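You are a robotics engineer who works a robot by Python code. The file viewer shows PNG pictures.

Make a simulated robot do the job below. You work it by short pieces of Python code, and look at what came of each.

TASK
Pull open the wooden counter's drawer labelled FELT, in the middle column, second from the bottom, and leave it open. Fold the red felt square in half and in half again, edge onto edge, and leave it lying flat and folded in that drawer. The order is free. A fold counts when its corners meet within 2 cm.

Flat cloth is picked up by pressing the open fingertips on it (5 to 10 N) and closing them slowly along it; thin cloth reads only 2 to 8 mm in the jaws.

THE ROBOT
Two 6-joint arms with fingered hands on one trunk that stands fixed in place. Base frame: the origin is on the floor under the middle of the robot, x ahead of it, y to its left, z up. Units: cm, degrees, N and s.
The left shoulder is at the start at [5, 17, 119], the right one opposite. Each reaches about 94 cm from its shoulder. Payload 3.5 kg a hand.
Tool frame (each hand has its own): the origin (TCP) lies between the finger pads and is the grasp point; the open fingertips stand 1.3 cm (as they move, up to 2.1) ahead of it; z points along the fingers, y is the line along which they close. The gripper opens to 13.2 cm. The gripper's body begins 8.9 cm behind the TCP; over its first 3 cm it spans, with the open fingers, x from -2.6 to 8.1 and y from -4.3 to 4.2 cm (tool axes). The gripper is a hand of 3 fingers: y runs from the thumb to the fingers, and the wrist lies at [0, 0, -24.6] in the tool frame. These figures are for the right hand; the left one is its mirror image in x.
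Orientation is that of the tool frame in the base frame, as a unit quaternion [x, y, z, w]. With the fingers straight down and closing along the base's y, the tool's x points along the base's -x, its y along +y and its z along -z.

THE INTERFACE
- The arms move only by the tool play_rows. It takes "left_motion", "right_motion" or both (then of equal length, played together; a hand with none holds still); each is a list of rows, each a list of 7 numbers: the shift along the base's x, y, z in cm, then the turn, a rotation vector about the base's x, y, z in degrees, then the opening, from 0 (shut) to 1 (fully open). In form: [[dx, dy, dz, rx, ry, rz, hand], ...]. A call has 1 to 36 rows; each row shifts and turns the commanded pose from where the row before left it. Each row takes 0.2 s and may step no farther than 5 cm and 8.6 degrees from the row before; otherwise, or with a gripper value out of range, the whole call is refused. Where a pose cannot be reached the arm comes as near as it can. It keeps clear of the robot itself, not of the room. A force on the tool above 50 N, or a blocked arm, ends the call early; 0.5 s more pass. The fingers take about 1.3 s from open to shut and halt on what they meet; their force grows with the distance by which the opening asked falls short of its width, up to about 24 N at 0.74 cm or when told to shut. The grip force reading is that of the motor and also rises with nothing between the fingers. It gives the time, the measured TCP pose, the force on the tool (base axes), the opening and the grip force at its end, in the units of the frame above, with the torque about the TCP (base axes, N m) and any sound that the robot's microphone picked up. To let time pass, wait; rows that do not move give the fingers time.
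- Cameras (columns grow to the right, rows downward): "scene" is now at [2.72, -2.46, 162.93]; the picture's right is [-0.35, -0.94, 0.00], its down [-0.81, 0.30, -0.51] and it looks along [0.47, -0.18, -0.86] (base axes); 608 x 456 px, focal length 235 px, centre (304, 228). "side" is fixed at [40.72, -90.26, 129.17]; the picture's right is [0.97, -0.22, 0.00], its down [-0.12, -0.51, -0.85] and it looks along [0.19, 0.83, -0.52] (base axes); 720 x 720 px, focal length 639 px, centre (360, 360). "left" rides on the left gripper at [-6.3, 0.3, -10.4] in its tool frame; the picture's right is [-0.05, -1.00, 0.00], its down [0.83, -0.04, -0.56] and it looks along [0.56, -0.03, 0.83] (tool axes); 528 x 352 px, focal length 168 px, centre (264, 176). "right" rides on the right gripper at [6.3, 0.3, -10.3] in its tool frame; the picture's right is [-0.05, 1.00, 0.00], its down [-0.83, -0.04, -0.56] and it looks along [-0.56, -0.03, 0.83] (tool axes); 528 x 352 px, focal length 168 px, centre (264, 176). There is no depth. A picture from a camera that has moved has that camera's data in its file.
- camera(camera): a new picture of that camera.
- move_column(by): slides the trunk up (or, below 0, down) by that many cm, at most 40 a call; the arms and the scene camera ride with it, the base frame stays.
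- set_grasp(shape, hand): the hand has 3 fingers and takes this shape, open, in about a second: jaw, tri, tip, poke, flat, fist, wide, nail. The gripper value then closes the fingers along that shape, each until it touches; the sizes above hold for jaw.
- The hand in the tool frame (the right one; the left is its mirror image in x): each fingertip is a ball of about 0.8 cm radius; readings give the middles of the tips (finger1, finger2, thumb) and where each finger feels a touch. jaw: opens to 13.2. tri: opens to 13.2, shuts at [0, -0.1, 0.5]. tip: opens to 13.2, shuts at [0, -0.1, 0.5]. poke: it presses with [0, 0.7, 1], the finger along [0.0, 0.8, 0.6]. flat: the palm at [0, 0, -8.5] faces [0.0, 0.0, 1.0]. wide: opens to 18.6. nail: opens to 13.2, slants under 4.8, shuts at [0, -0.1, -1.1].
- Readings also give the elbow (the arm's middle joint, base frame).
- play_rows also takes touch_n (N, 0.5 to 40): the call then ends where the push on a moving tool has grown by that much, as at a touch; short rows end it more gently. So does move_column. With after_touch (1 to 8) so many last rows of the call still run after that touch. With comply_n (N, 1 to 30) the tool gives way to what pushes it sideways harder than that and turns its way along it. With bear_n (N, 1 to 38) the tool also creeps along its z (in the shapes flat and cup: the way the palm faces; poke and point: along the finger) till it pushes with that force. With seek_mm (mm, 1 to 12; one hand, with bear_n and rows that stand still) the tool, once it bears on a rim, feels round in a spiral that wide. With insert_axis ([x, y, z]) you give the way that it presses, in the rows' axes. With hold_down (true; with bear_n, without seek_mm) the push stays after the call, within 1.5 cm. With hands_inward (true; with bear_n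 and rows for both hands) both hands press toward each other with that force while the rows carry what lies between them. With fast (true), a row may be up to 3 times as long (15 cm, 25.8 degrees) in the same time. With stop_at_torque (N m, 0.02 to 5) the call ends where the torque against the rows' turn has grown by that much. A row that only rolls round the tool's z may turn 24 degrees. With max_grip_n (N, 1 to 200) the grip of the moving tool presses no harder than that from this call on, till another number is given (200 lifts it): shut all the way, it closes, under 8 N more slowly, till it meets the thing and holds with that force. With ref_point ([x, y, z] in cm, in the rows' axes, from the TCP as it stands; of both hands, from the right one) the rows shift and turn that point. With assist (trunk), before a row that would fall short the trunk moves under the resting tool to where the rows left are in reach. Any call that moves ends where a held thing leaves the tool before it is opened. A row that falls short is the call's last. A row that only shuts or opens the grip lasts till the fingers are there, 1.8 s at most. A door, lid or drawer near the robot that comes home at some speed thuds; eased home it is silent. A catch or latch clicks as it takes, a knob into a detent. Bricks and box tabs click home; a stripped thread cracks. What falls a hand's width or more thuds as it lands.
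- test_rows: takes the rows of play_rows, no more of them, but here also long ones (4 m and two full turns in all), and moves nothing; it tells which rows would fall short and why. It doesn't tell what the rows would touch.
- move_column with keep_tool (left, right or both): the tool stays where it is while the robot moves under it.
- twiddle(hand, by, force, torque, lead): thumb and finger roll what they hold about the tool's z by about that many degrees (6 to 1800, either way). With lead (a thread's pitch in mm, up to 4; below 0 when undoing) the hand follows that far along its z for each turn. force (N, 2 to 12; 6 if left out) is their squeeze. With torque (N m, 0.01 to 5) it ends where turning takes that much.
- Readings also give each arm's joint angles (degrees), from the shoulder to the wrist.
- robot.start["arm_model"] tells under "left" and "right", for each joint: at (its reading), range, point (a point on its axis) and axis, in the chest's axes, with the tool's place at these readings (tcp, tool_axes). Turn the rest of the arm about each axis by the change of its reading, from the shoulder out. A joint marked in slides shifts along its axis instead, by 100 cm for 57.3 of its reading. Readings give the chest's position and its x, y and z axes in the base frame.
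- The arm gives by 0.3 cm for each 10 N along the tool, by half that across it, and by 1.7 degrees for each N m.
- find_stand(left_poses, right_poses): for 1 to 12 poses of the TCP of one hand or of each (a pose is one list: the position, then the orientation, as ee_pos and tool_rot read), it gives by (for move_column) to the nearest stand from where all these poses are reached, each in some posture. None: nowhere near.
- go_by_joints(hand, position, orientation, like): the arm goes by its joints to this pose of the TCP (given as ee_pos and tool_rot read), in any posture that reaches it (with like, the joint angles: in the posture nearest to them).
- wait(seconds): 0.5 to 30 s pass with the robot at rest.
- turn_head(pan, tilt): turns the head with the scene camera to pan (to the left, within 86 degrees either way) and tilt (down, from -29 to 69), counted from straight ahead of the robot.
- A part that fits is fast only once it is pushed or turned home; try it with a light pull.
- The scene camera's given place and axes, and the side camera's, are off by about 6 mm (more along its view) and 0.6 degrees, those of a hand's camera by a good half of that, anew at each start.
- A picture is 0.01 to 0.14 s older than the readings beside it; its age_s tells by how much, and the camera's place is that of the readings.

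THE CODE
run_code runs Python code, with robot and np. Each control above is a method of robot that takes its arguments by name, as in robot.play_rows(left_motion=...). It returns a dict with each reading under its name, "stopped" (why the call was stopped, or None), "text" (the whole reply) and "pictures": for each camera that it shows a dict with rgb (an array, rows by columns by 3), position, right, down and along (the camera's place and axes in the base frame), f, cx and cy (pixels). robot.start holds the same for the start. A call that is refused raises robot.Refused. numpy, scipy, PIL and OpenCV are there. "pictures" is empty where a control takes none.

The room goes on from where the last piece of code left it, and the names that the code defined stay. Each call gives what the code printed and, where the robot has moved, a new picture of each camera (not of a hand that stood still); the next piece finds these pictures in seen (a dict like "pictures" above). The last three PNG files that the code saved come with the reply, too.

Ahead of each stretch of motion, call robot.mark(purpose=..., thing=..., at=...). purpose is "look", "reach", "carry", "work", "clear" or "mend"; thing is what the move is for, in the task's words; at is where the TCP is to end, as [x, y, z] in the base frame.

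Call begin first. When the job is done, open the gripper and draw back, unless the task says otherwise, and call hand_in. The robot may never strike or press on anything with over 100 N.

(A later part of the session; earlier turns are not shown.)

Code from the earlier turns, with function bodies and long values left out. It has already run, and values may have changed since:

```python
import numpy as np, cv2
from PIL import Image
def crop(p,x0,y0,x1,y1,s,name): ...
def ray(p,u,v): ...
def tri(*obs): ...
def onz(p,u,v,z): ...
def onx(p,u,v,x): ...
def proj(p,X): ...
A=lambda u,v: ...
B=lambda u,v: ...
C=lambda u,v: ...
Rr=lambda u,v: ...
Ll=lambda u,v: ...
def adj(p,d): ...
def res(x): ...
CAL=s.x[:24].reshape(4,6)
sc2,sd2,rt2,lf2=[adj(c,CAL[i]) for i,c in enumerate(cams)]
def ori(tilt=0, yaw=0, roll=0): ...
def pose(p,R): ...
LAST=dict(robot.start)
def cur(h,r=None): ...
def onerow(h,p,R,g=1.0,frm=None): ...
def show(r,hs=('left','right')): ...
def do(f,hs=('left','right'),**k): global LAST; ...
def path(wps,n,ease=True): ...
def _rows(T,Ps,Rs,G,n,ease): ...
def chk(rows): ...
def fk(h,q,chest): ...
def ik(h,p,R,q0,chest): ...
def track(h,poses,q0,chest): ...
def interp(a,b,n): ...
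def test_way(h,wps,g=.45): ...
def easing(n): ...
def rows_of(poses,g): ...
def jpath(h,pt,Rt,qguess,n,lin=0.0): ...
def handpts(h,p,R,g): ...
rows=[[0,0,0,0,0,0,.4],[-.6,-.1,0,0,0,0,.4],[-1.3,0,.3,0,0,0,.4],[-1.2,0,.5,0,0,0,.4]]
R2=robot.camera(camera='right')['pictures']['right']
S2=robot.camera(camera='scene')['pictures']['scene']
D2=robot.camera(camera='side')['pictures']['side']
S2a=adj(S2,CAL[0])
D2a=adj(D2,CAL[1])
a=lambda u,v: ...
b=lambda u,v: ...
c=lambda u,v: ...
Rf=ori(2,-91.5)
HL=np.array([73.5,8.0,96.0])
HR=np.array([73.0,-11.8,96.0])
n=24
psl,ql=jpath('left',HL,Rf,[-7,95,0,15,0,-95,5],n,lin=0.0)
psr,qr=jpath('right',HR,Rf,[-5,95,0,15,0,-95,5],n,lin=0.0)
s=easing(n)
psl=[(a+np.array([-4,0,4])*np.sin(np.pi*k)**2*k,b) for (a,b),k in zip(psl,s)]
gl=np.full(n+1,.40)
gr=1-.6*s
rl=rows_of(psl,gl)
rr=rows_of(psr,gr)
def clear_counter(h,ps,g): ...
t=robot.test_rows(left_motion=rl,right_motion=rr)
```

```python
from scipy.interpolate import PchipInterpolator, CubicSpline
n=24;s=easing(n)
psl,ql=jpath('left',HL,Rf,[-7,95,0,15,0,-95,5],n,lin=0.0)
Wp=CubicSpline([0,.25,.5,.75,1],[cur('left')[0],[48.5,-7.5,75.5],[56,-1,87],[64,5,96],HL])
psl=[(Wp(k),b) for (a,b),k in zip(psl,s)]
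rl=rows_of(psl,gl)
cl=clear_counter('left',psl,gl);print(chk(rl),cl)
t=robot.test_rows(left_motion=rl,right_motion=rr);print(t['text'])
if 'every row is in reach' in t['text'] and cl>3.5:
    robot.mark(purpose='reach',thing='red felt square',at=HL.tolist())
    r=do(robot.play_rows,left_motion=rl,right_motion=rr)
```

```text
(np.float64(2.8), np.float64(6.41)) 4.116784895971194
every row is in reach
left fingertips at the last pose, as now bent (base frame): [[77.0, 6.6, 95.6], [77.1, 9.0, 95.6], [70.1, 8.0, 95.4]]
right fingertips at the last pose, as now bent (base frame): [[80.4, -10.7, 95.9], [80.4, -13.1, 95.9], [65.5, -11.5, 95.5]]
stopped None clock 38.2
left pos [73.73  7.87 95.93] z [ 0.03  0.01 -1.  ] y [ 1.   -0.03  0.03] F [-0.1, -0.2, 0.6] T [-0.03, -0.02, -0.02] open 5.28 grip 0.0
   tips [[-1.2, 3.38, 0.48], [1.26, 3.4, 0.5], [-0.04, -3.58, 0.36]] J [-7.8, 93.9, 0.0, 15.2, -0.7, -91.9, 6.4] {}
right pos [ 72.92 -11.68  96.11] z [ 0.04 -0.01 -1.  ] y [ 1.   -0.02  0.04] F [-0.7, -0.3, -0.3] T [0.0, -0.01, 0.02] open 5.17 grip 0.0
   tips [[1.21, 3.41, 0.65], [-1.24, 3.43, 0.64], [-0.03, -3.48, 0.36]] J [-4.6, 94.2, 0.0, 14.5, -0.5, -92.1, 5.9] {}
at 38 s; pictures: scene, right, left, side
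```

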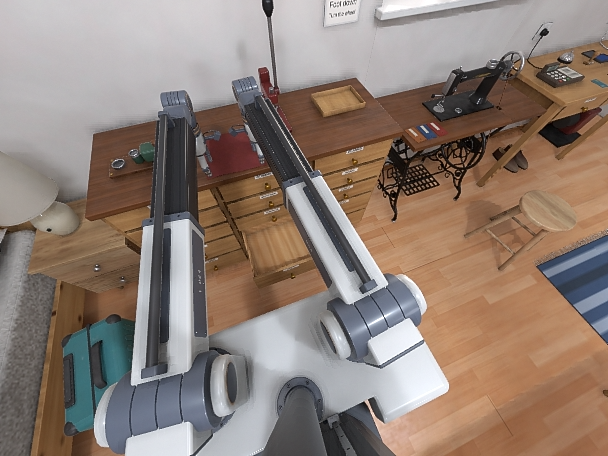

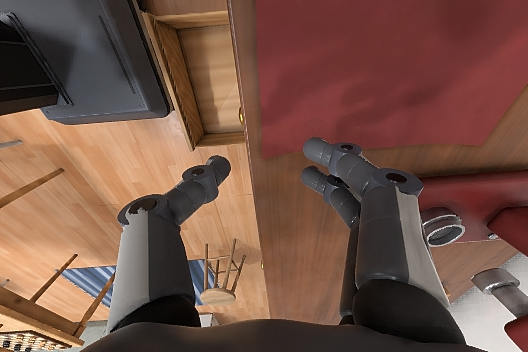

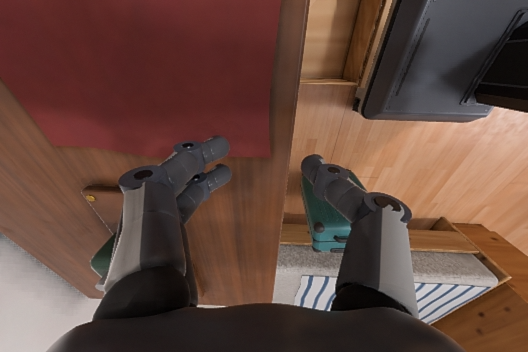

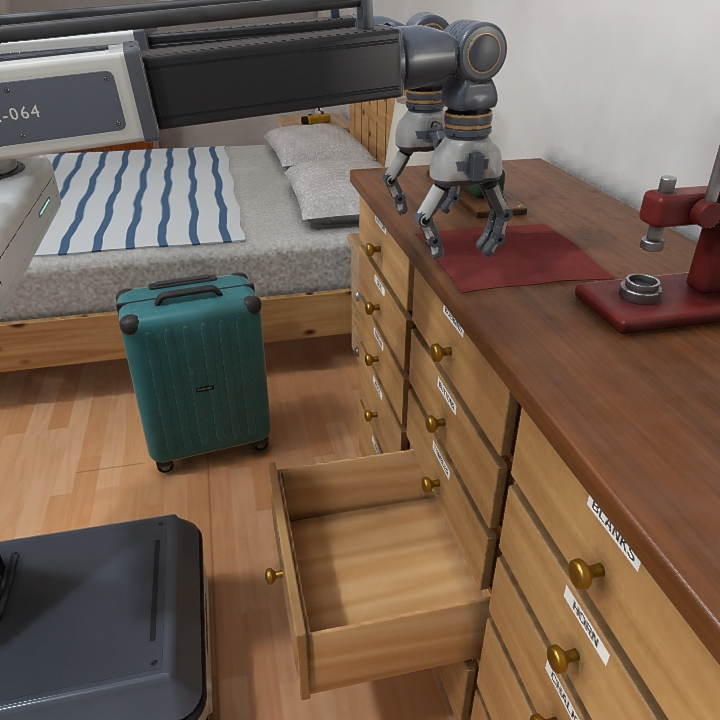

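```python
def ortho(p,z,x0,x1,y0,y1,s=20,grid=2):
    # top view: up = +x, left = +y
    xs=np.arange(x1,x0,-1/s);ys=np.arange(y1,y0,-1/s)
    X,Y=np.meshgrid(xs,ys,indexing='ij');d=np.stack([X,Y,np.full_like(X,z)],-1)-np.array(p['position'])
    w=d@np.array(p['along']);w[w<.1]=.1
    u=p['cx']+p['f']*(d@np.array(p['right']))/w-.5;v=p['cy']+p['f']*(d@np.array(p['down']))/w-.5
    im=cv2.remap(np.ascontiguousarray(p['rgb']),u.astype('f4'),v.astype('f4'),cv2.INTER_CUBIC)
    im=np.clip(im*1.35,0,255).astype('u1');ov=im.copy()
    for x in range(int(np.ceil(x0/grid))*grid,int(x1)+1,grid):
        r_=int(round((x1-x)*s));cv2.line(ov,(0,r_),(im.shape[1],r_),(255,255,255),1);cv2.putText(im,str(x),(2,r_-2),0,.4,(255,255,0),1);cv2.putText(ov,str(x),(2,r_-2),0,.4,(255,255,0),1)
    for y in range(int(np.ceil(y0/grid))*grid,int(y1)+1,grid):
        c_=int(round((y1-y)*s));cv2.line(ov,(c_,0),(c_,im.shape[0]),(255,255,255),1);cv2.putText(im,str(y),(c_+2,12),0,.4,(255,255,0),1);cv2.putText(ov,str(y),(c_+2,12),0,.4,(255,255,0),1)
    return cv2.addWeighted(im,.78,ov,.22,0)
def save(name,*ims): Image.fromarray(np.concatenate(ims,1)).save(name)
L3=seen['left'];R3=seen['right'];print(L3['position'],R3['position'])
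save('a.png',ortho(L3,90.1,68,100,-6,16,25),ortho(R3,90.1,68,100,-20,2,25))
print(tri((L3,271.5,157.5),(sd2,340+227/3,150+251/3)),tri((R3,262,160),(sd2,340+366/3,150+429/3)))
crop(seen['side'],380,130,640,310,4,'b.png')
```

```text
[ 73.59   1.49 106.28] [ 73.12  -5.31 106.48]
(array([73.27,  9.74, 90.45]), [0.16, 0.16]) (array([ 72.84, -14.07,  90.32]), [0.01, 0.01])
at 38 s; pictures: a.png, b.png
```

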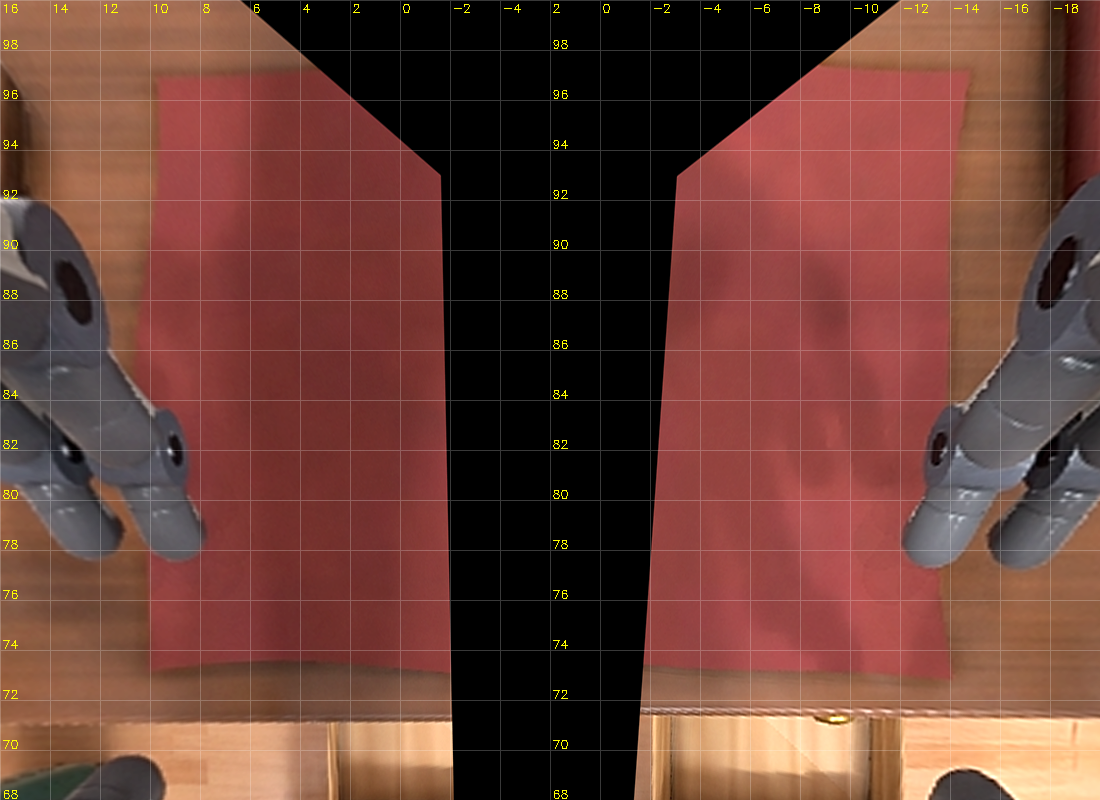

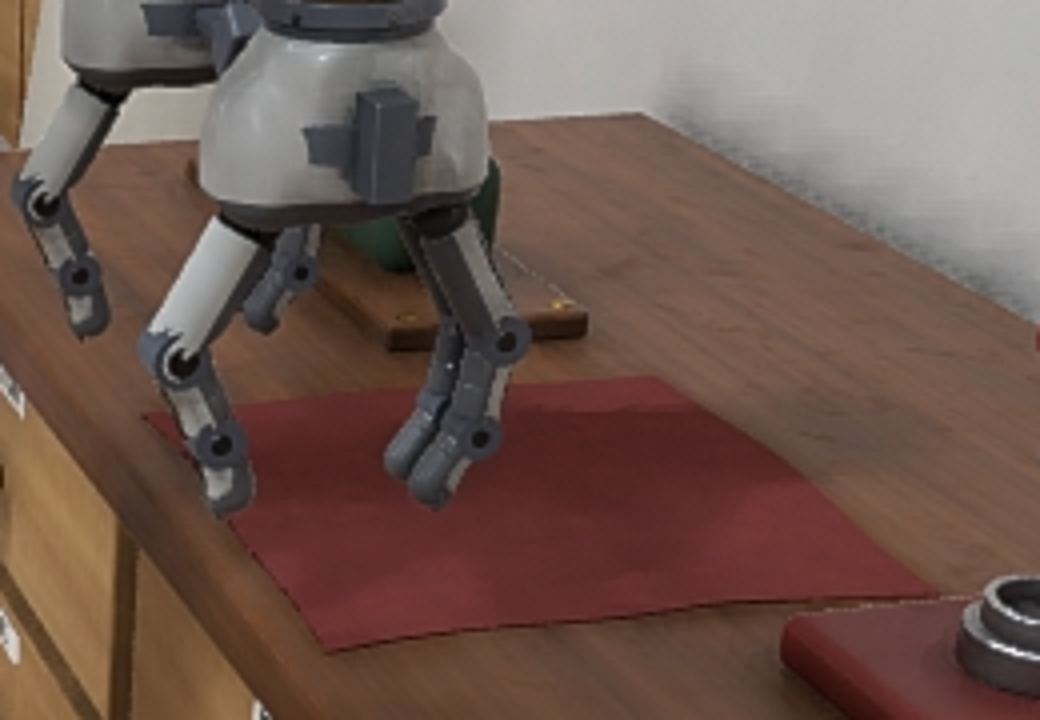

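```python
Rp=ori(4.7,-91)
PL=np.array([76.15,7.9,92.2]);PR=np.array([75.9,-11.5,92.2])
pl,Rl=cur('left');pr,Rr0=cur('right')
rl=path([(pl,Rl,.325),(PL,Rp,.325)],6);rr=path([(pr,Rr0,.325),(PR,Rp,.325)],6)
t=robot.test_rows(left_motion=rl,right_motion=rr);print(t['text'])
if 'every row is in reach' in t['text']:
    robot.mark(purpose='reach',thing='red felt square',at=[76.2,7.9,91.5])
    r=do(robot.play_rows,left_motion=rl,right_motion=rr)
    st_=[[0,0,0,0,0,0,.325]]*8
    r=do(robot.play_rows,left_motion=st_,right_motion=st_,bear_n=6);print(r['text'][:200])
```

```text
every row is in reach
left fingertips at the last pose, as now bent (base frame): [[79.5, 6.7, 92.0], [79.5, 9.1, 92.0], [72.5, 8.0, 91.6]]
right fingertips at the last pose, as now bent (base frame): [[79.4, -10.4, 91.9], [79.4, -12.8, 91.9], [72.5, -11.5, 91.6]]
stopped None clock 39.8
left pos [76.13  7.85 92.17] z [ 0.08 -0.   -1.  ] y [ 1.   -0.02  0.08] F [0.8, -0.1, -0.5] T [0.0, 0.0, -0.01] open 4.2 grip 0.1
   tips [[-1.2, 2.91, 0.5], [1.22, 2.92, 0.47], [0.02, -3.0, 0.37]] J [-7.5, 90.8, 0.0, 15.8, -0.6, -86.1, 6.6] {}
right pos [ 76.   -11.6   92.22] z [ 0.08  0.   -1.  ] y [ 1.   -0.02  0.08] F [0.7, -0.6, -0.1] T [0.03, 0.01, -0.02] open 4.29 grip 0.1
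   tips [[1.24, 2.97, 0.49], [-1.18, 2.92, 0.45], [-0.05, -3.01, 0.43]] J [-4.5, 90.8, 0.0, 15.6, -0.1, -86.3, 5.8] {}
stopped None clock 41.8
left pos [76.25  7.91 91.65] z [ 0.08 -0.   -1.  ] y [ 1.   -0.02  0.08] F [-1.5, 1.1, 8.0] T [0.03, 0.25, -0.04] open 4.22 grip 0.1
   tips [[-1.2, 2.91, 0.5], [1.22, 2.92, 0.47], [0.02, -3.0, 0.37]] J [-7.5, 90.3, 0.0, 15.9, -0.5, -85.9, 6.6] {'left_touch': [None, None, [-0.02, -3.42, 1.41]]}
right pos [ 76.05 -11.41  91.86] z [ 0.07  0.01 -1.  ] y [ 1.   -0.02  0.07] F [0.4, 0.0, 4.7] T [-0.01, 0.15, 0.02] open 4.21 grip 0.0
   tips [[1.24, 2.97, 0.49], [-1.18, 2.92, 0.45], [-0.05, -3.01, 0.43]] J [-4.5, 90.4, 0.0, 15.7, -0.1, -86.1, 5.8] {}
clock: 41.8
left_ee_pos: [76.25, 7.91, 91.65]
left_tool_rot: [0.712, 0.701, 0.027, 0.027]
left_contact_force: [-1.5, 1.1, 8.0]
left_mean force: [-0.34, 0.02, 4.44]
left_ft_torque: [0.03, 0.25, -0.04]
at 42 s; pictures: scene, right, left, side
```

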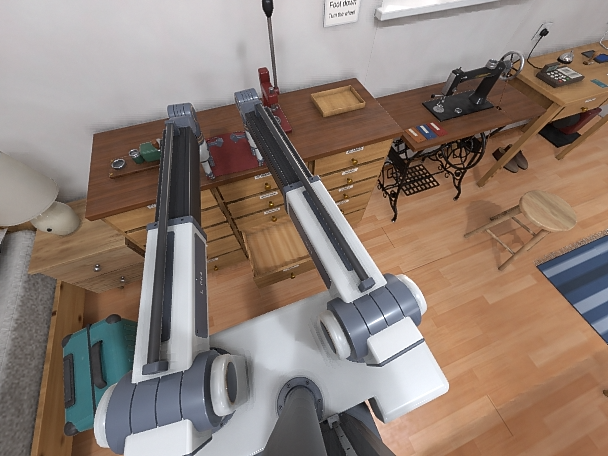

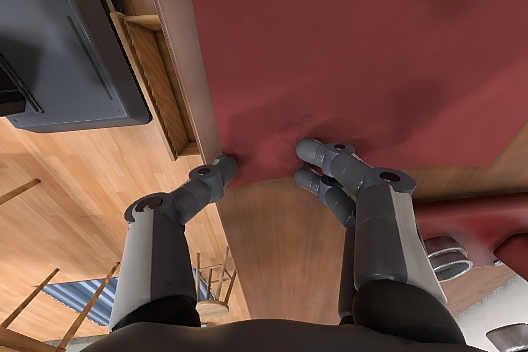

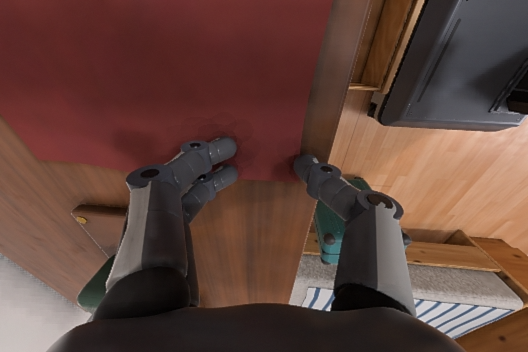

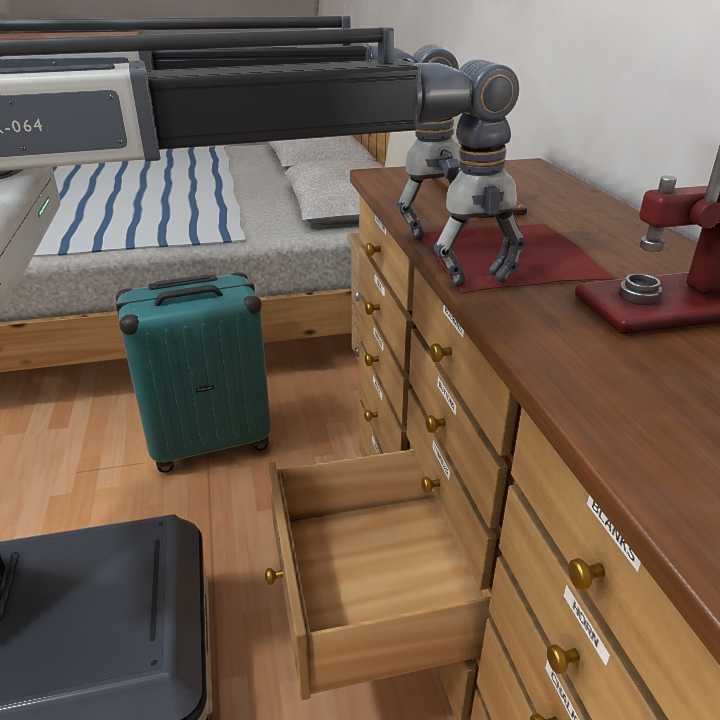

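```python
def tipsw(h,r=None):
    r=r or LAST;p,R=cur(h,r);return p+R.apply(np.array(r[h+'_fingertips']))
print(tipsw('left'),tipsw('right'))
robot.mark(purpose='reach',thing='red felt square',at=[74.8,7.9,91.5])
rl=[[-1.42/5,0,-.19/5,0,3.6/5,0,.325]]*5+[[0,0,0,0,0,0,.325]]*4
rr=[[-1.22/5,0,-.19/5,0,3.6/5,0,.325]]*5+[[0,0,0,0,0,0,.325]]*4
r=do(robot.play_rows,left_motion=rl,right_motion=rr,bear_n=7)
print(tipsw('left'),tipsw('right'),r.get('left_mean force'),r.get('right_mean force'))
```

```text
[[79.17  6.66 91.37]
 [79.22  9.08 91.4 ]
 [73.29  7.98 91.05]] [[ 79.07 -10.24  91.59]
 [ 78.97 -12.65  91.61]
 [ 73.08 -11.39  91.21]]
stopped None clock 44.2
left pos [74.73  7.89 91.57] z [ 0.02 -0.   -1.  ] y [ 1.   -0.02  0.02] F [-0.1, -0.8, 6.2] T [-0.02, 0.24, 0.06] open 4.31 grip 0.1
   tips [[-1.19, 2.76, 0.55], [1.28, 2.76, 0.52], [0.03, -3.14, 0.37]] J [-7.5, 90.2, 0.0, 15.9, 0.0, -89.1, 6.6] {'left_touch': [None, None, [0.08, -3.49, 1.34]]}
right pos [ 75.   -11.51  91.8 ] z [ 0.01  0.   -1.  ] y [ 1.   -0.02  0.01] F [1.6, -0.4, 6.3] T [0.0, 0.19, -0.01] open 4.31 grip 0.0
   tips [[1.24, 2.97, 0.49], [-1.18, 2.92, 0.45], [-0.02, -3.12, 0.36]] J [-4.5, 90.3, 0.0, 15.9, 0.1, -89.5, 5.8] {}
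[[77.48  6.66 91.07]
 [77.52  9.13 91.1 ]
 [71.6   7.97 91.14]] [[ 78.   -10.34  91.36]
 [ 77.9  -12.75  91.39]
 [ 71.89 -11.46  91.4 ]] [1.44, -0.49, 7.43] [2.04, 0.22, 6.26]
at 44 s; pictures: scene, right, left, side
```

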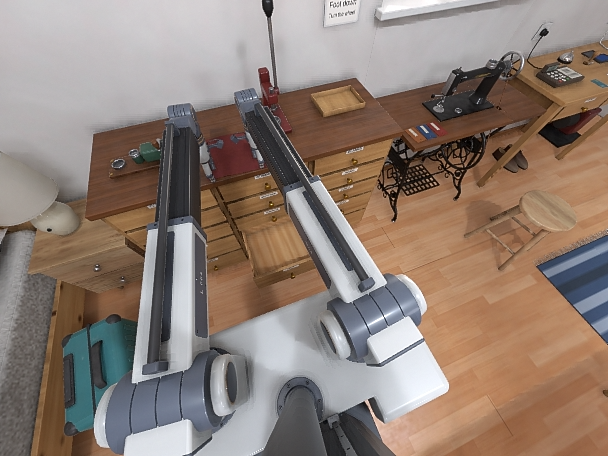

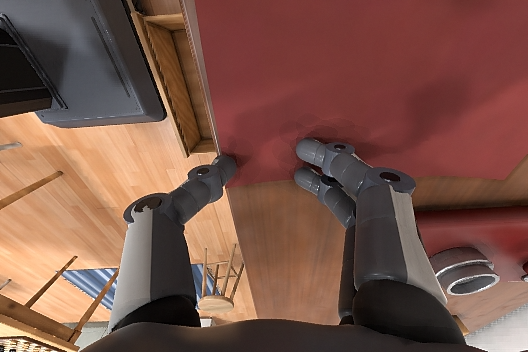

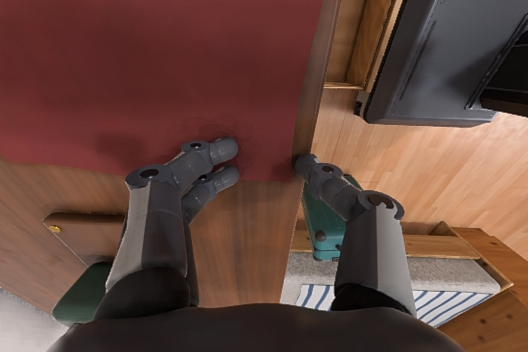

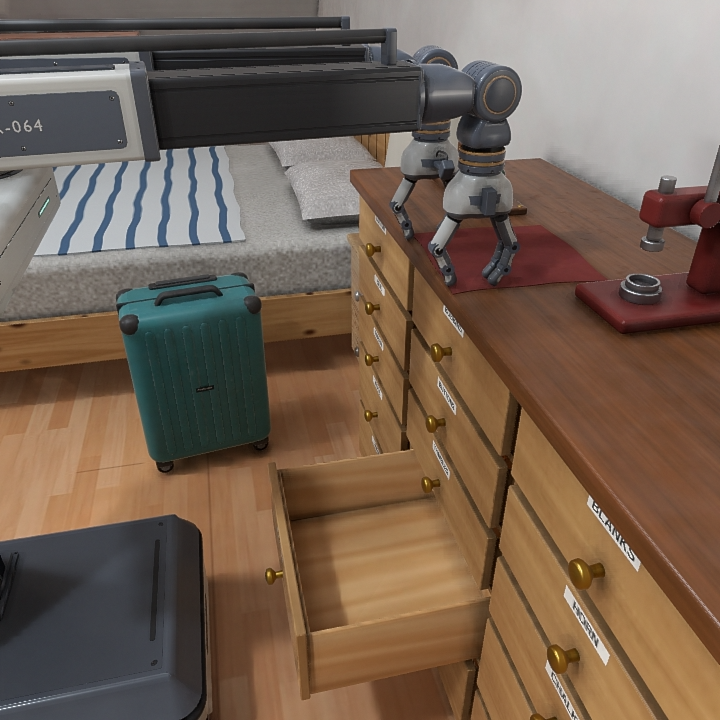

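```python
def share(h,r=None):
    r=r or LAST;F=np.array(r.get(h+'_mean force') or r[h+'_contact_force']);T=np.array(r[h+'_ft_torque']);F1=np.array(r[h+'_contact_force'])
    return 'cop x',round(float((-T[1]*100-1.3*F1[0])/max(F1[2],.5)),2),'Fz',F1[2]
rl=[[-.05/4,.12/4,0,-6/4,.8/4,0,.325]]*4+[[0,0,0,0,0,0,.325]]*3
rr=[[-.15/4,-.12/4,0,6/4,.8/4,0,.325]]*4+[[0,0,0,0,0,0,.325]]*3
r=do(robot.play_rows,left_motion=rl,right_motion=rr,bear_n=8)
print(tipsw('left'),tipsw('right'),share('left'),share('right'))
```

```text
stopped None clock 46.1
left pos [74.51  7.99 91.57] z [ 0.02 -0.1  -0.99] y [ 1.   -0.02  0.02] F [-0.1, 0.3, 9.3] T [0.09, -0.23, 0.03] open 4.34 grip 0.0
   tips [[-1.13, 2.9, 0.51], [1.17, 2.85, 0.49], [0.0, -3.11, 0.42]] J [-5.3, 90.2, 0.0, 15.7, 5.8, -88.5, 4.2] {}
right pos [ 74.91 -11.64  91.57] z [ 0.01  0.11 -0.99] y [ 1.   -0.02  0.01] F [2.1, 0.3, 7.3] T [-0.06, -0.21, 0.0] open 4.13 grip 0.0
   tips [[1.23, 2.57, 0.55], [-1.2, 2.94, 0.43], [-0.03, -2.79, 0.29]] J [-2.3, 90.1, 0.0, 15.8, 6.0, -89.1, 3.5] {}
[[77.4   6.76 91.24]
 [77.39  9.05 91.02]
 [71.41  8.   91.09]] [[ 77.51 -10.42  91.18]
 [ 77.83 -12.86  91.05]
 [ 72.12 -11.57  91.25]] ('cop x', 2.49, 'Fz', np.float64(9.3)) ('cop x', 2.5, 'Fz', np.float64(7.3))
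at 46 s; pictures: scene, right, left, side
```

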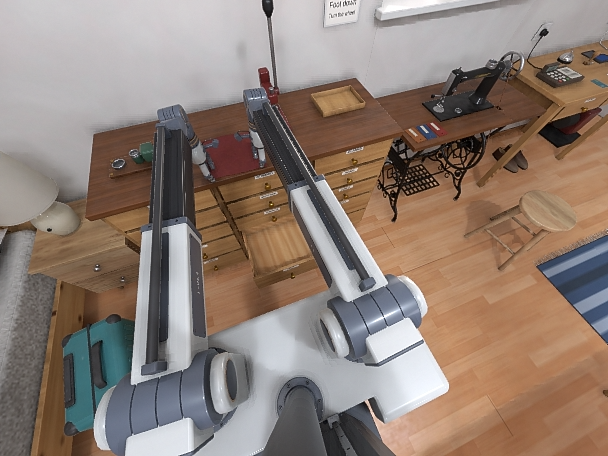

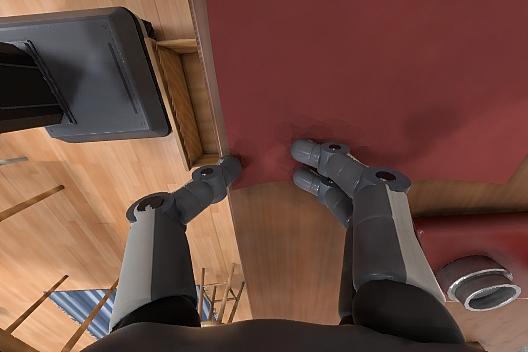

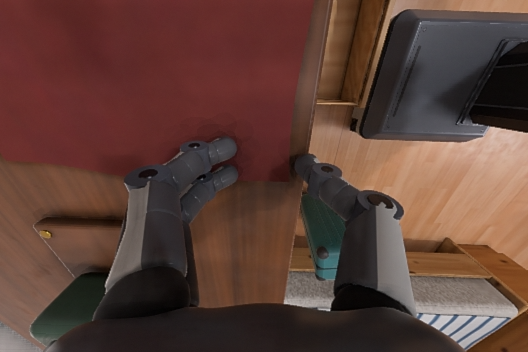

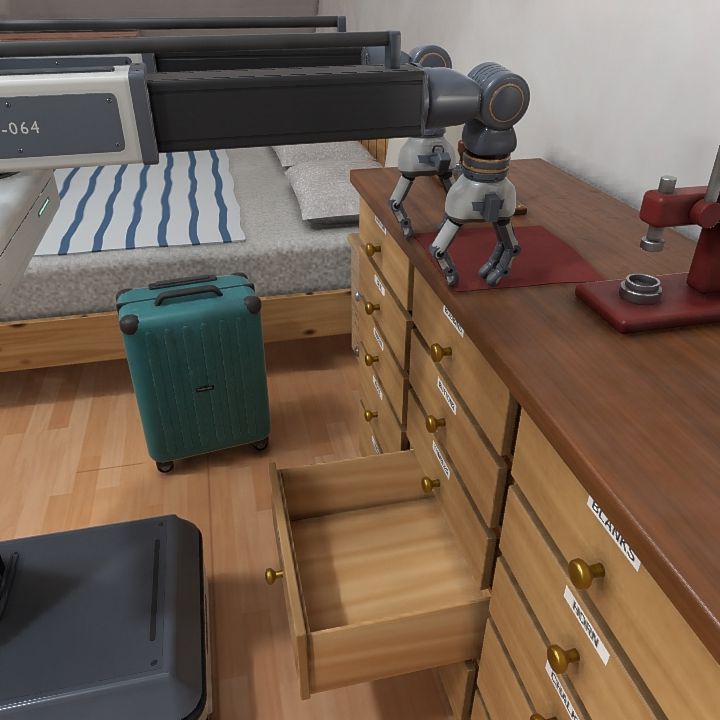

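```python
robot.mark(purpose='work',thing='red felt square',at=[74.7,8,91.5])
gs=[.295,.265,.235,.205,.175,.145]
rows=[[0.03,0,0,0,-.1,0,g] for g in gs]
r=do(robot.play_rows,left_motion=rows,right_motion=rows,bear_n=7)
print(tipsw('left'),tipsw('right'),share('left'),share('right'))
def zoomh(r=None,name='a.png'):
    ims=[]
    for h in('left','right'):
        p=robot.camera(camera=h)['pictures'][h];ims.append(np.array(Image.fromarray(np.clip(p['rgb'][80:240,180:350]*1.5,0,255).astype('u1')).resize((680,640),Image.BICUBIC)))
    save(name,*ims)
zoomh()
crop(robot.camera(camera='side')['pictures']['side'],380,170,640,310,5,'b.png')
```

```text
stopped None clock 48.0
left pos [74.68  8.05 91.52] z [ 0.02 -0.1  -0.99] y [ 1.   -0.02  0.02] F [2.3, -0.2, 2.5] T [0.02, -0.11, 0.02] open 1.98 grip 11.0
   tips [[-1.23, 1.19, 0.37], [1.15, 1.78, 0.35], [0.02, -1.33, 0.23]] J [-5.3, 90.0, 0.0, 15.8, 5.8, -88.4, 4.1] {}
right pos [ 74.9  -11.65  91.32] z [ 0.01  0.11 -0.99] y [ 1.   -0.02  0.01] F [-0.1, -0.6, 10.8] T [-0.08, 0.03, 0.0] open 1.96 grip 0.2
   tips [[1.21, 1.57, 0.42], [-1.13, 1.2, 0.22], [0.08, -1.63, 0.29]] J [-2.4, 90.0, 0.0, 15.8, 5.9, -89.0, 3.5] {'right_touch': [None, None, [-0.5, -1.68, 1.34]]}
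[[75.86  6.77 91.31]
 [76.49  9.13 91.1 ]
 [73.36  8.07 91.26]] [[ 76.5  -10.44  91.05]
 [ 76.08 -12.78  91.  ]
 [ 73.28 -11.5   91.02]] ('cop x', 3.2, 'Fz', np.float64(2.5)) ('cop x', -0.27, 'Fz', np.float64(10.8))
at 48 s; pictures: scene, right, left, side, a.png, b.png
```

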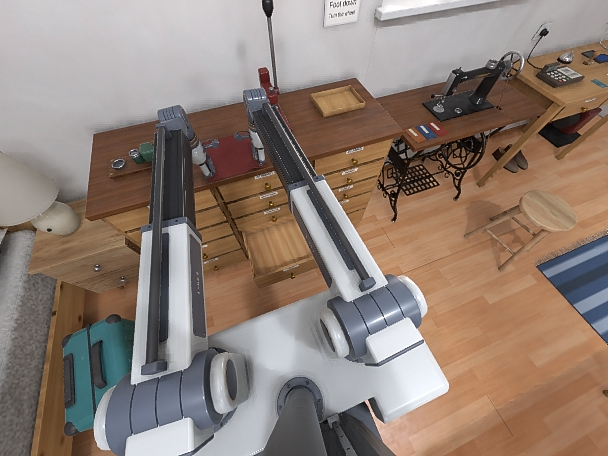

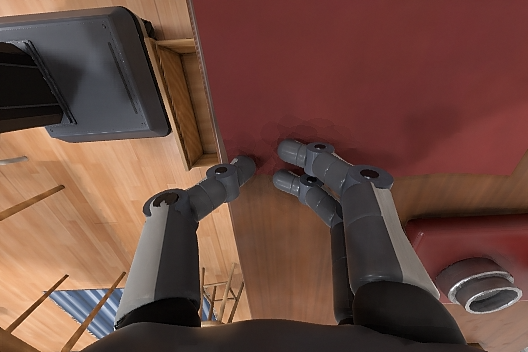

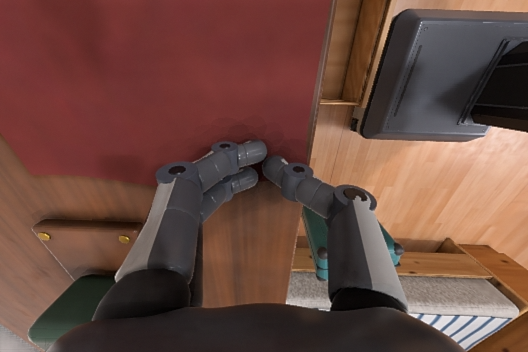

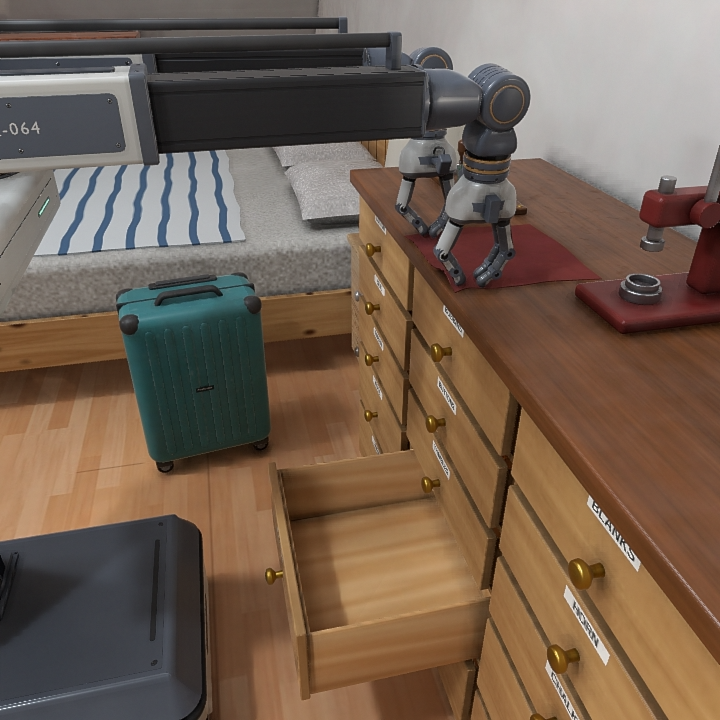

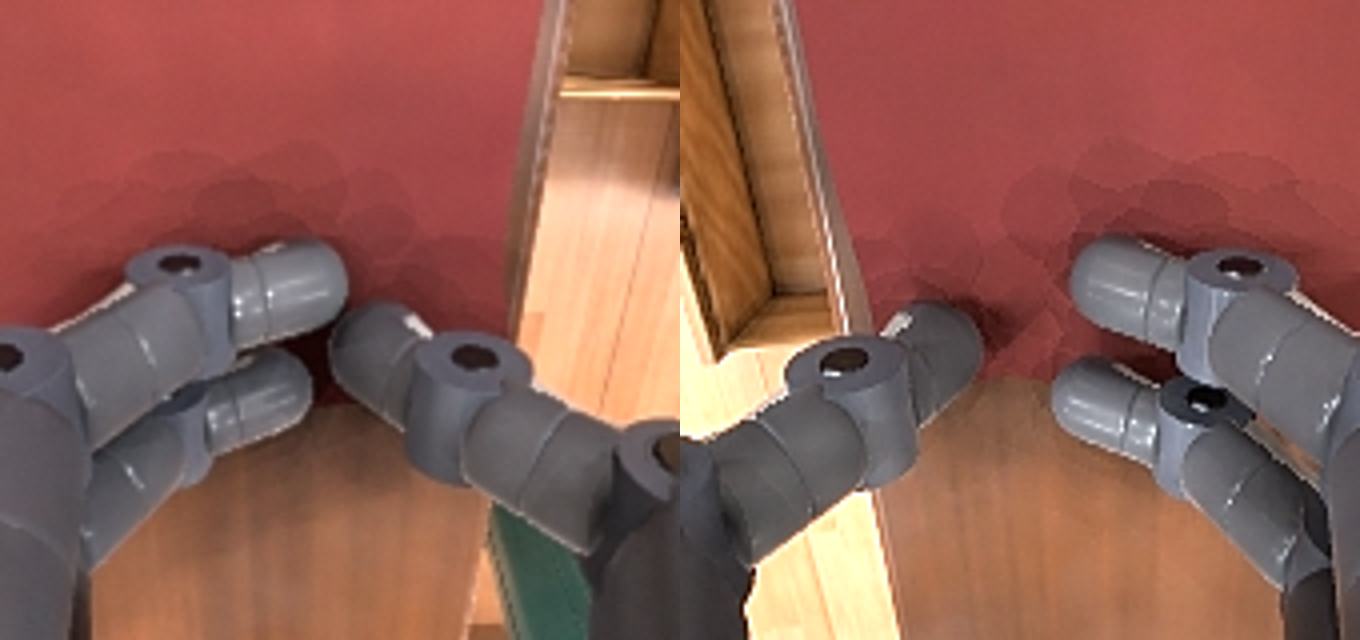

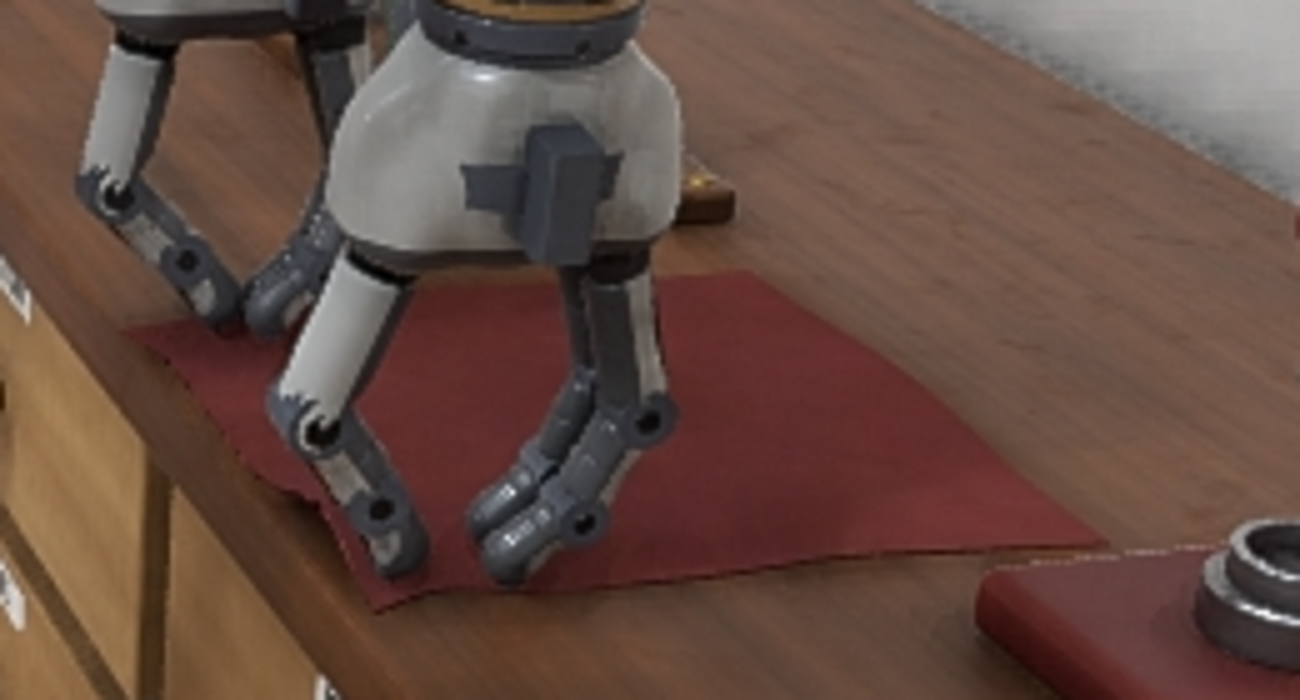

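```python
gs=[.115,.085,.055,.025,0,0,0]
rows=[[0,0,0,0,0,0,g] for g in gs]
r=do(robot.play_rows,left_motion=rows,right_motion=rows,bear_n=7)
print(tipsw('left'),tipsw('right'),share('left'),share('right'))
zoomh()
crop(robot.camera(camera='side')['pictures']['side'],380,170,640,310,5,'b.png')
```

```text
stopped stopped in row 2 (right hand): the held thing left the tool; the commanded pose is now the measured one clock 49.4
left pos [74.82  8.07 91.47] z [ 0.02 -0.1  -0.99] y [ 1.   -0.02  0.02] F [0.4, -0.7, 0.1] T [0.02, 0.01, 0.02] open 0.77 grip 14.6
   tips [[-1.18, 0.53, 0.25], [1.26, 0.51, 0.23], [0.0, -0.27, -0.07]] J [-5.3, 90.0, 0.0, 15.8, 5.7, -88.4, 4.2] {}
right pos [ 74.99 -11.54  91.57] z [ 0.01  0.1  -0.99] y [ 1.   -0.02  0.01] F [-0.9, 0.2, 5.8] T [-0.09, -0.06, -0.02] open 1.02 grip 0.1
   tips [[1.17, 1.36, 0.45], [-1.2, 1.01, 0.46], [0.01, -1.36, 0.36]] J [-2.3, 90.1, 0.0, 15.8, 5.9, -89.2, 3.4] {}
[[75.33  6.86 91.35]
 [75.36  9.29 91.12]
 [74.55  8.08 91.53]] [[ 76.38 -10.36  91.26]
 [ 75.98 -12.71  91.  ]
 [ 73.63 -11.47  91.2 ]] ('cop x', -3.04, 'Fz', np.float64(0.1)) ('cop x', 1.24, 'Fz', np.float64(5.8))
at 50 s; pictures: scene, right, left, side, a.png, b.png
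```

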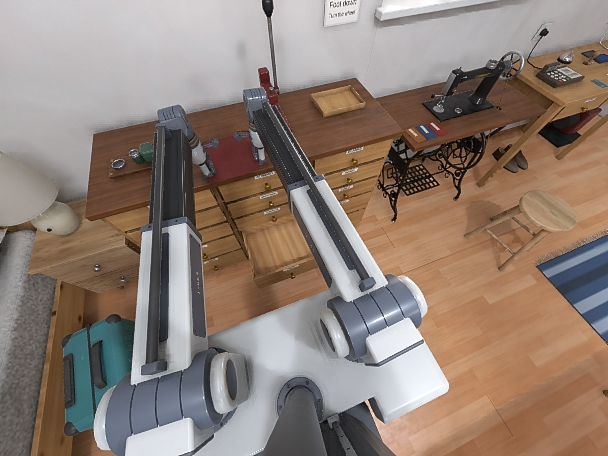

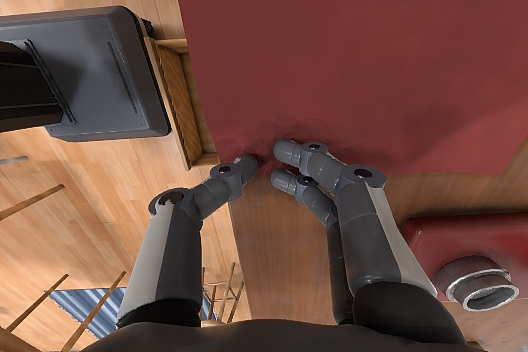

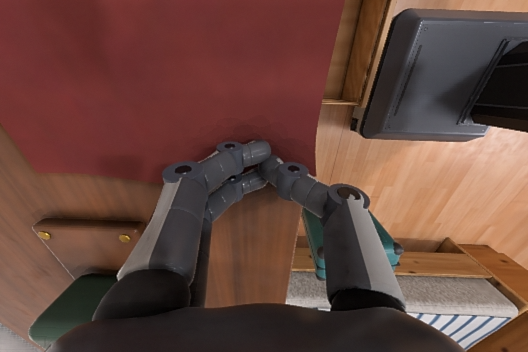

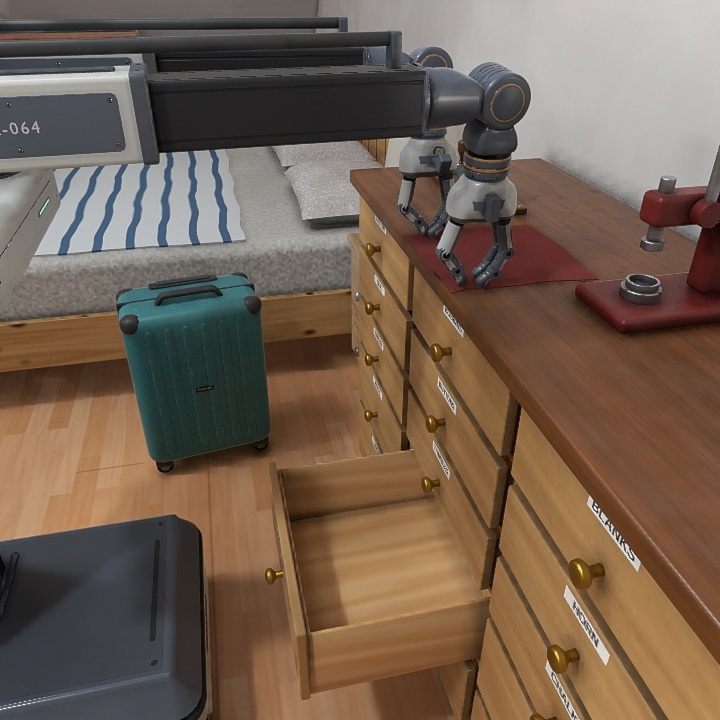

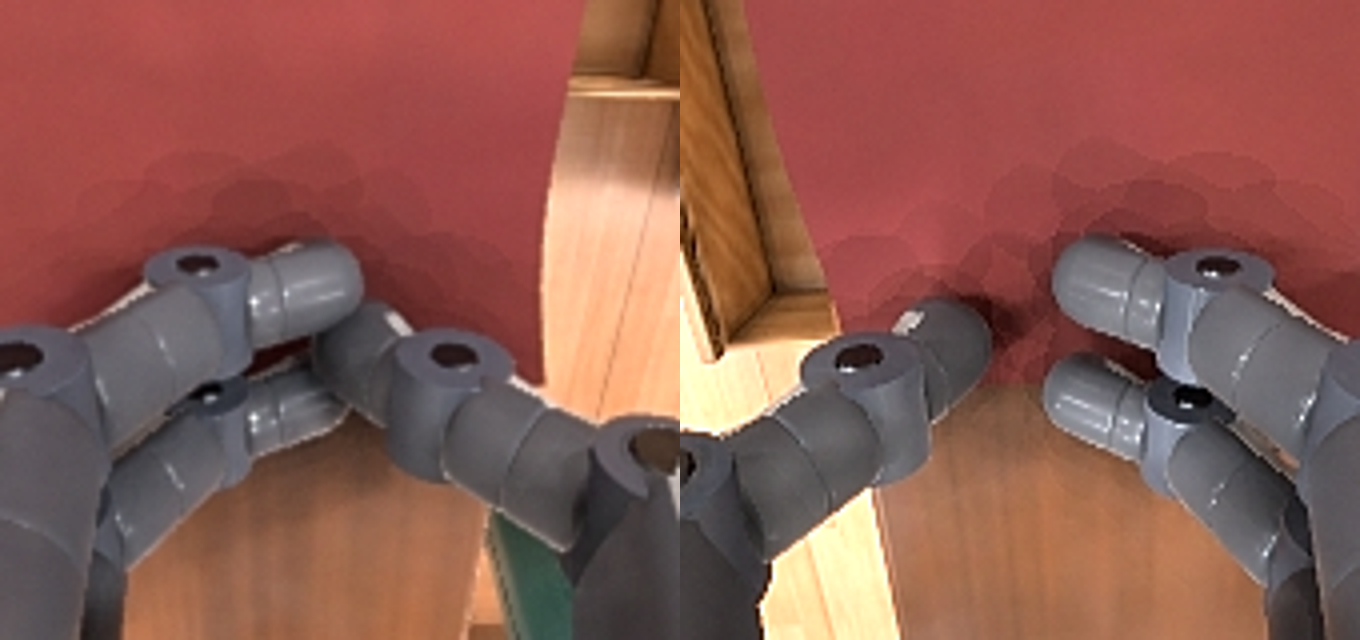

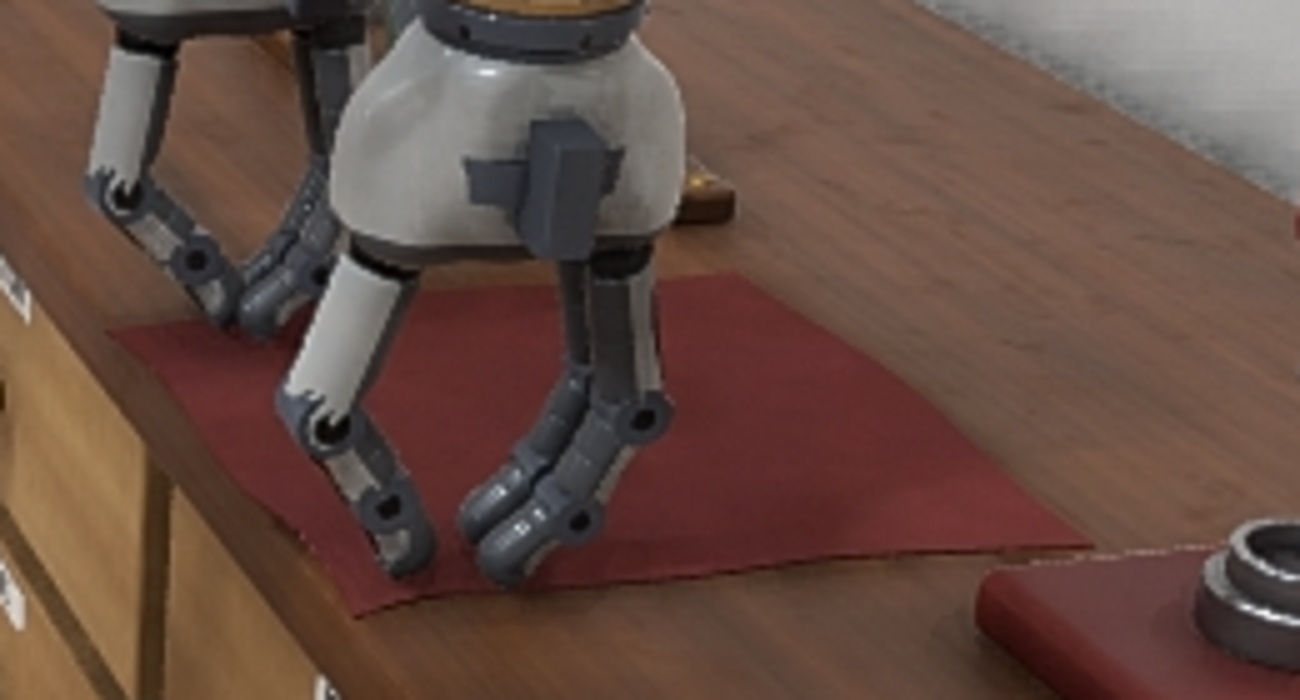

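```python
L4=seen['left'];R4=seen['right']
save('a.png',ortho(L4,90.2,66,98,-6,16,25),ortho(R4,90.2,66,98,-20,2,25))
save('b.png',ortho(adj(seen['side'],CAL[1]),90.2,66,100,-20,16,20),ortho(adj(seen['scene'],CAL[0]),90.2,66,100,-20,16,20))
```

```text
at 50 s; pictures: a.png, b.png
```

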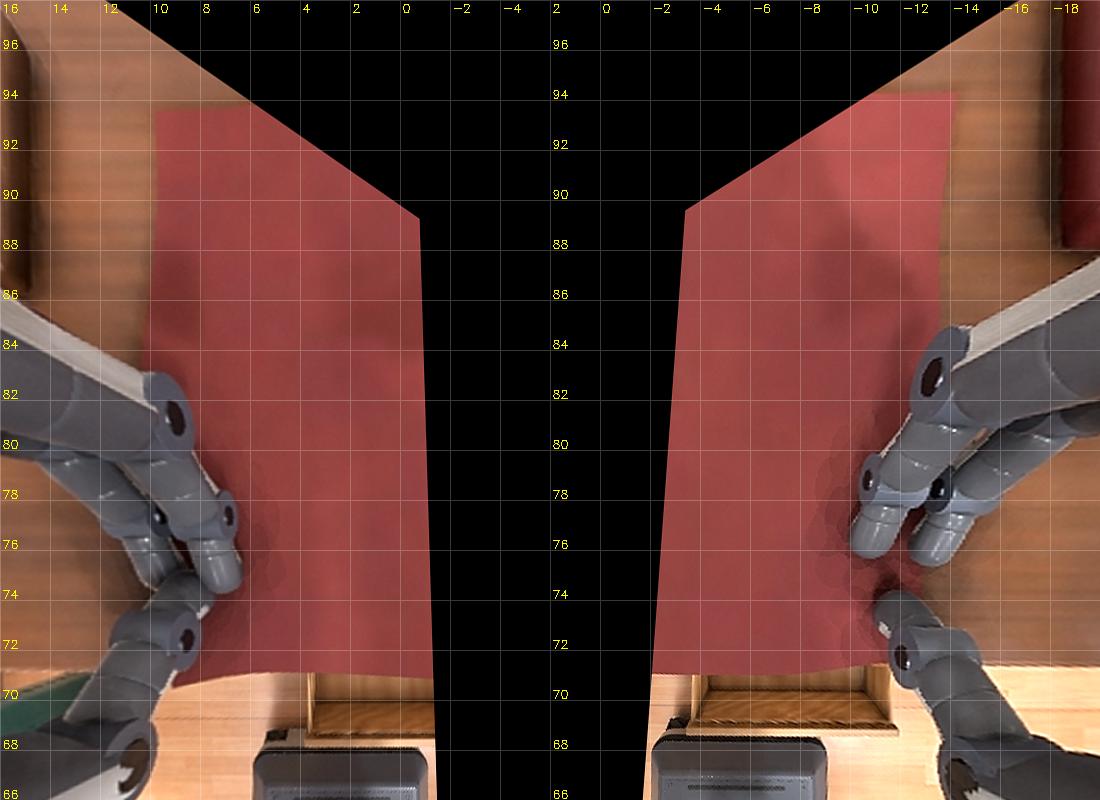

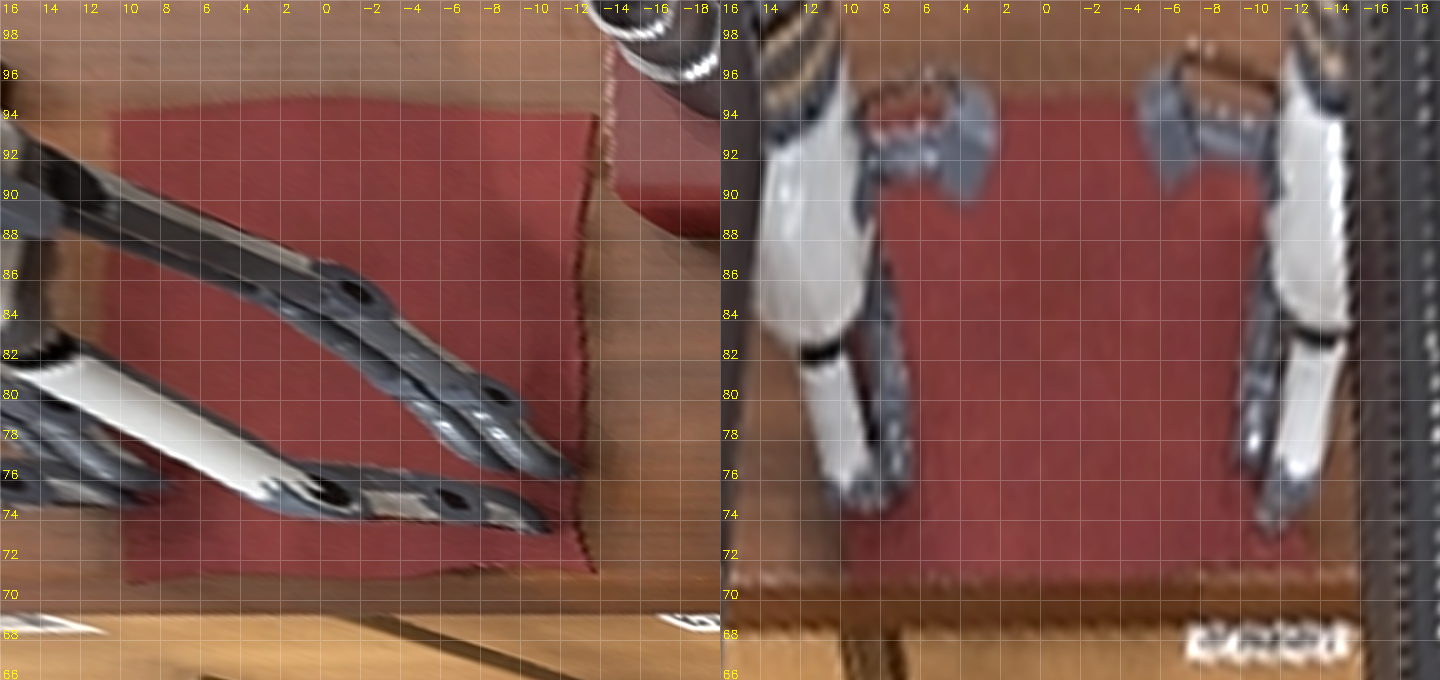

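```python
robot.mark(purpose='mend',thing='red felt square',at=[71.7,8,91.4])
ds=[0,0,.3,.5,.6,.6,.5,.4,.2]
rl=[[-d,0,0,0,0,0,.085] for d in ds];rr=[[-d*1.1,0,0,0,0,0,.085] for d in ds]
r=do(robot.play_rows,left_motion=rl,right_motion=rr,bear_n=5)
print(tipsw('left'),tipsw('right'),share('left'),share('right'))
zoomh()
crop(robot.camera(camera='side')['pictures']['side'],370,170,630,330,5,'b.png')
```

```text
stopped None clock 52.0
left pos [71.88  8.   91.67] z [ 0.02 -0.1  -0.99] y [ 1.   -0.02  0.02] F [0.8, -0.1, 3.1] T [0.04, -0.03, -0.04] open 1.11 grip 0.0
   tips [[-1.22, 1.27, 0.53], [1.22, 1.14, 0.5], [-0.04, -1.5, 0.39]] J [-5.6, 90.2, 0.0, 14.0, 5.7, -88.4, 4.4] {}
right pos [ 71.52 -11.74  91.62] z [ 0.01  0.1  -0.99] y [ 1.   -0.02  0.01] F [0.6, -0.1, 1.5] T [0.03, -0.01, -0.02] open 0.96 grip 0.1
   tips [[1.17, 1.36, 0.45], [-1.14, 1.03, 0.49], [0.0, -1.59, 0.44]] J [-2.4, 90.2, 0.0, 13.9, 5.9, -89.3, 3.5] {}
[[73.14  6.71 91.3 ]
 [73.05  9.15 91.08]
 [70.39  7.94 91.25]] [[ 72.91 -10.56  91.31]
 [ 72.53 -12.84  91.02]
 [ 69.94 -11.66  91.17]] ('cop x', 0.63, 'Fz', np.float64(3.1)) ('cop x', 0.15, 'Fz', np.float64(1.5))
at 52 s; pictures: scene, right, left, side, a.png, b.png
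```

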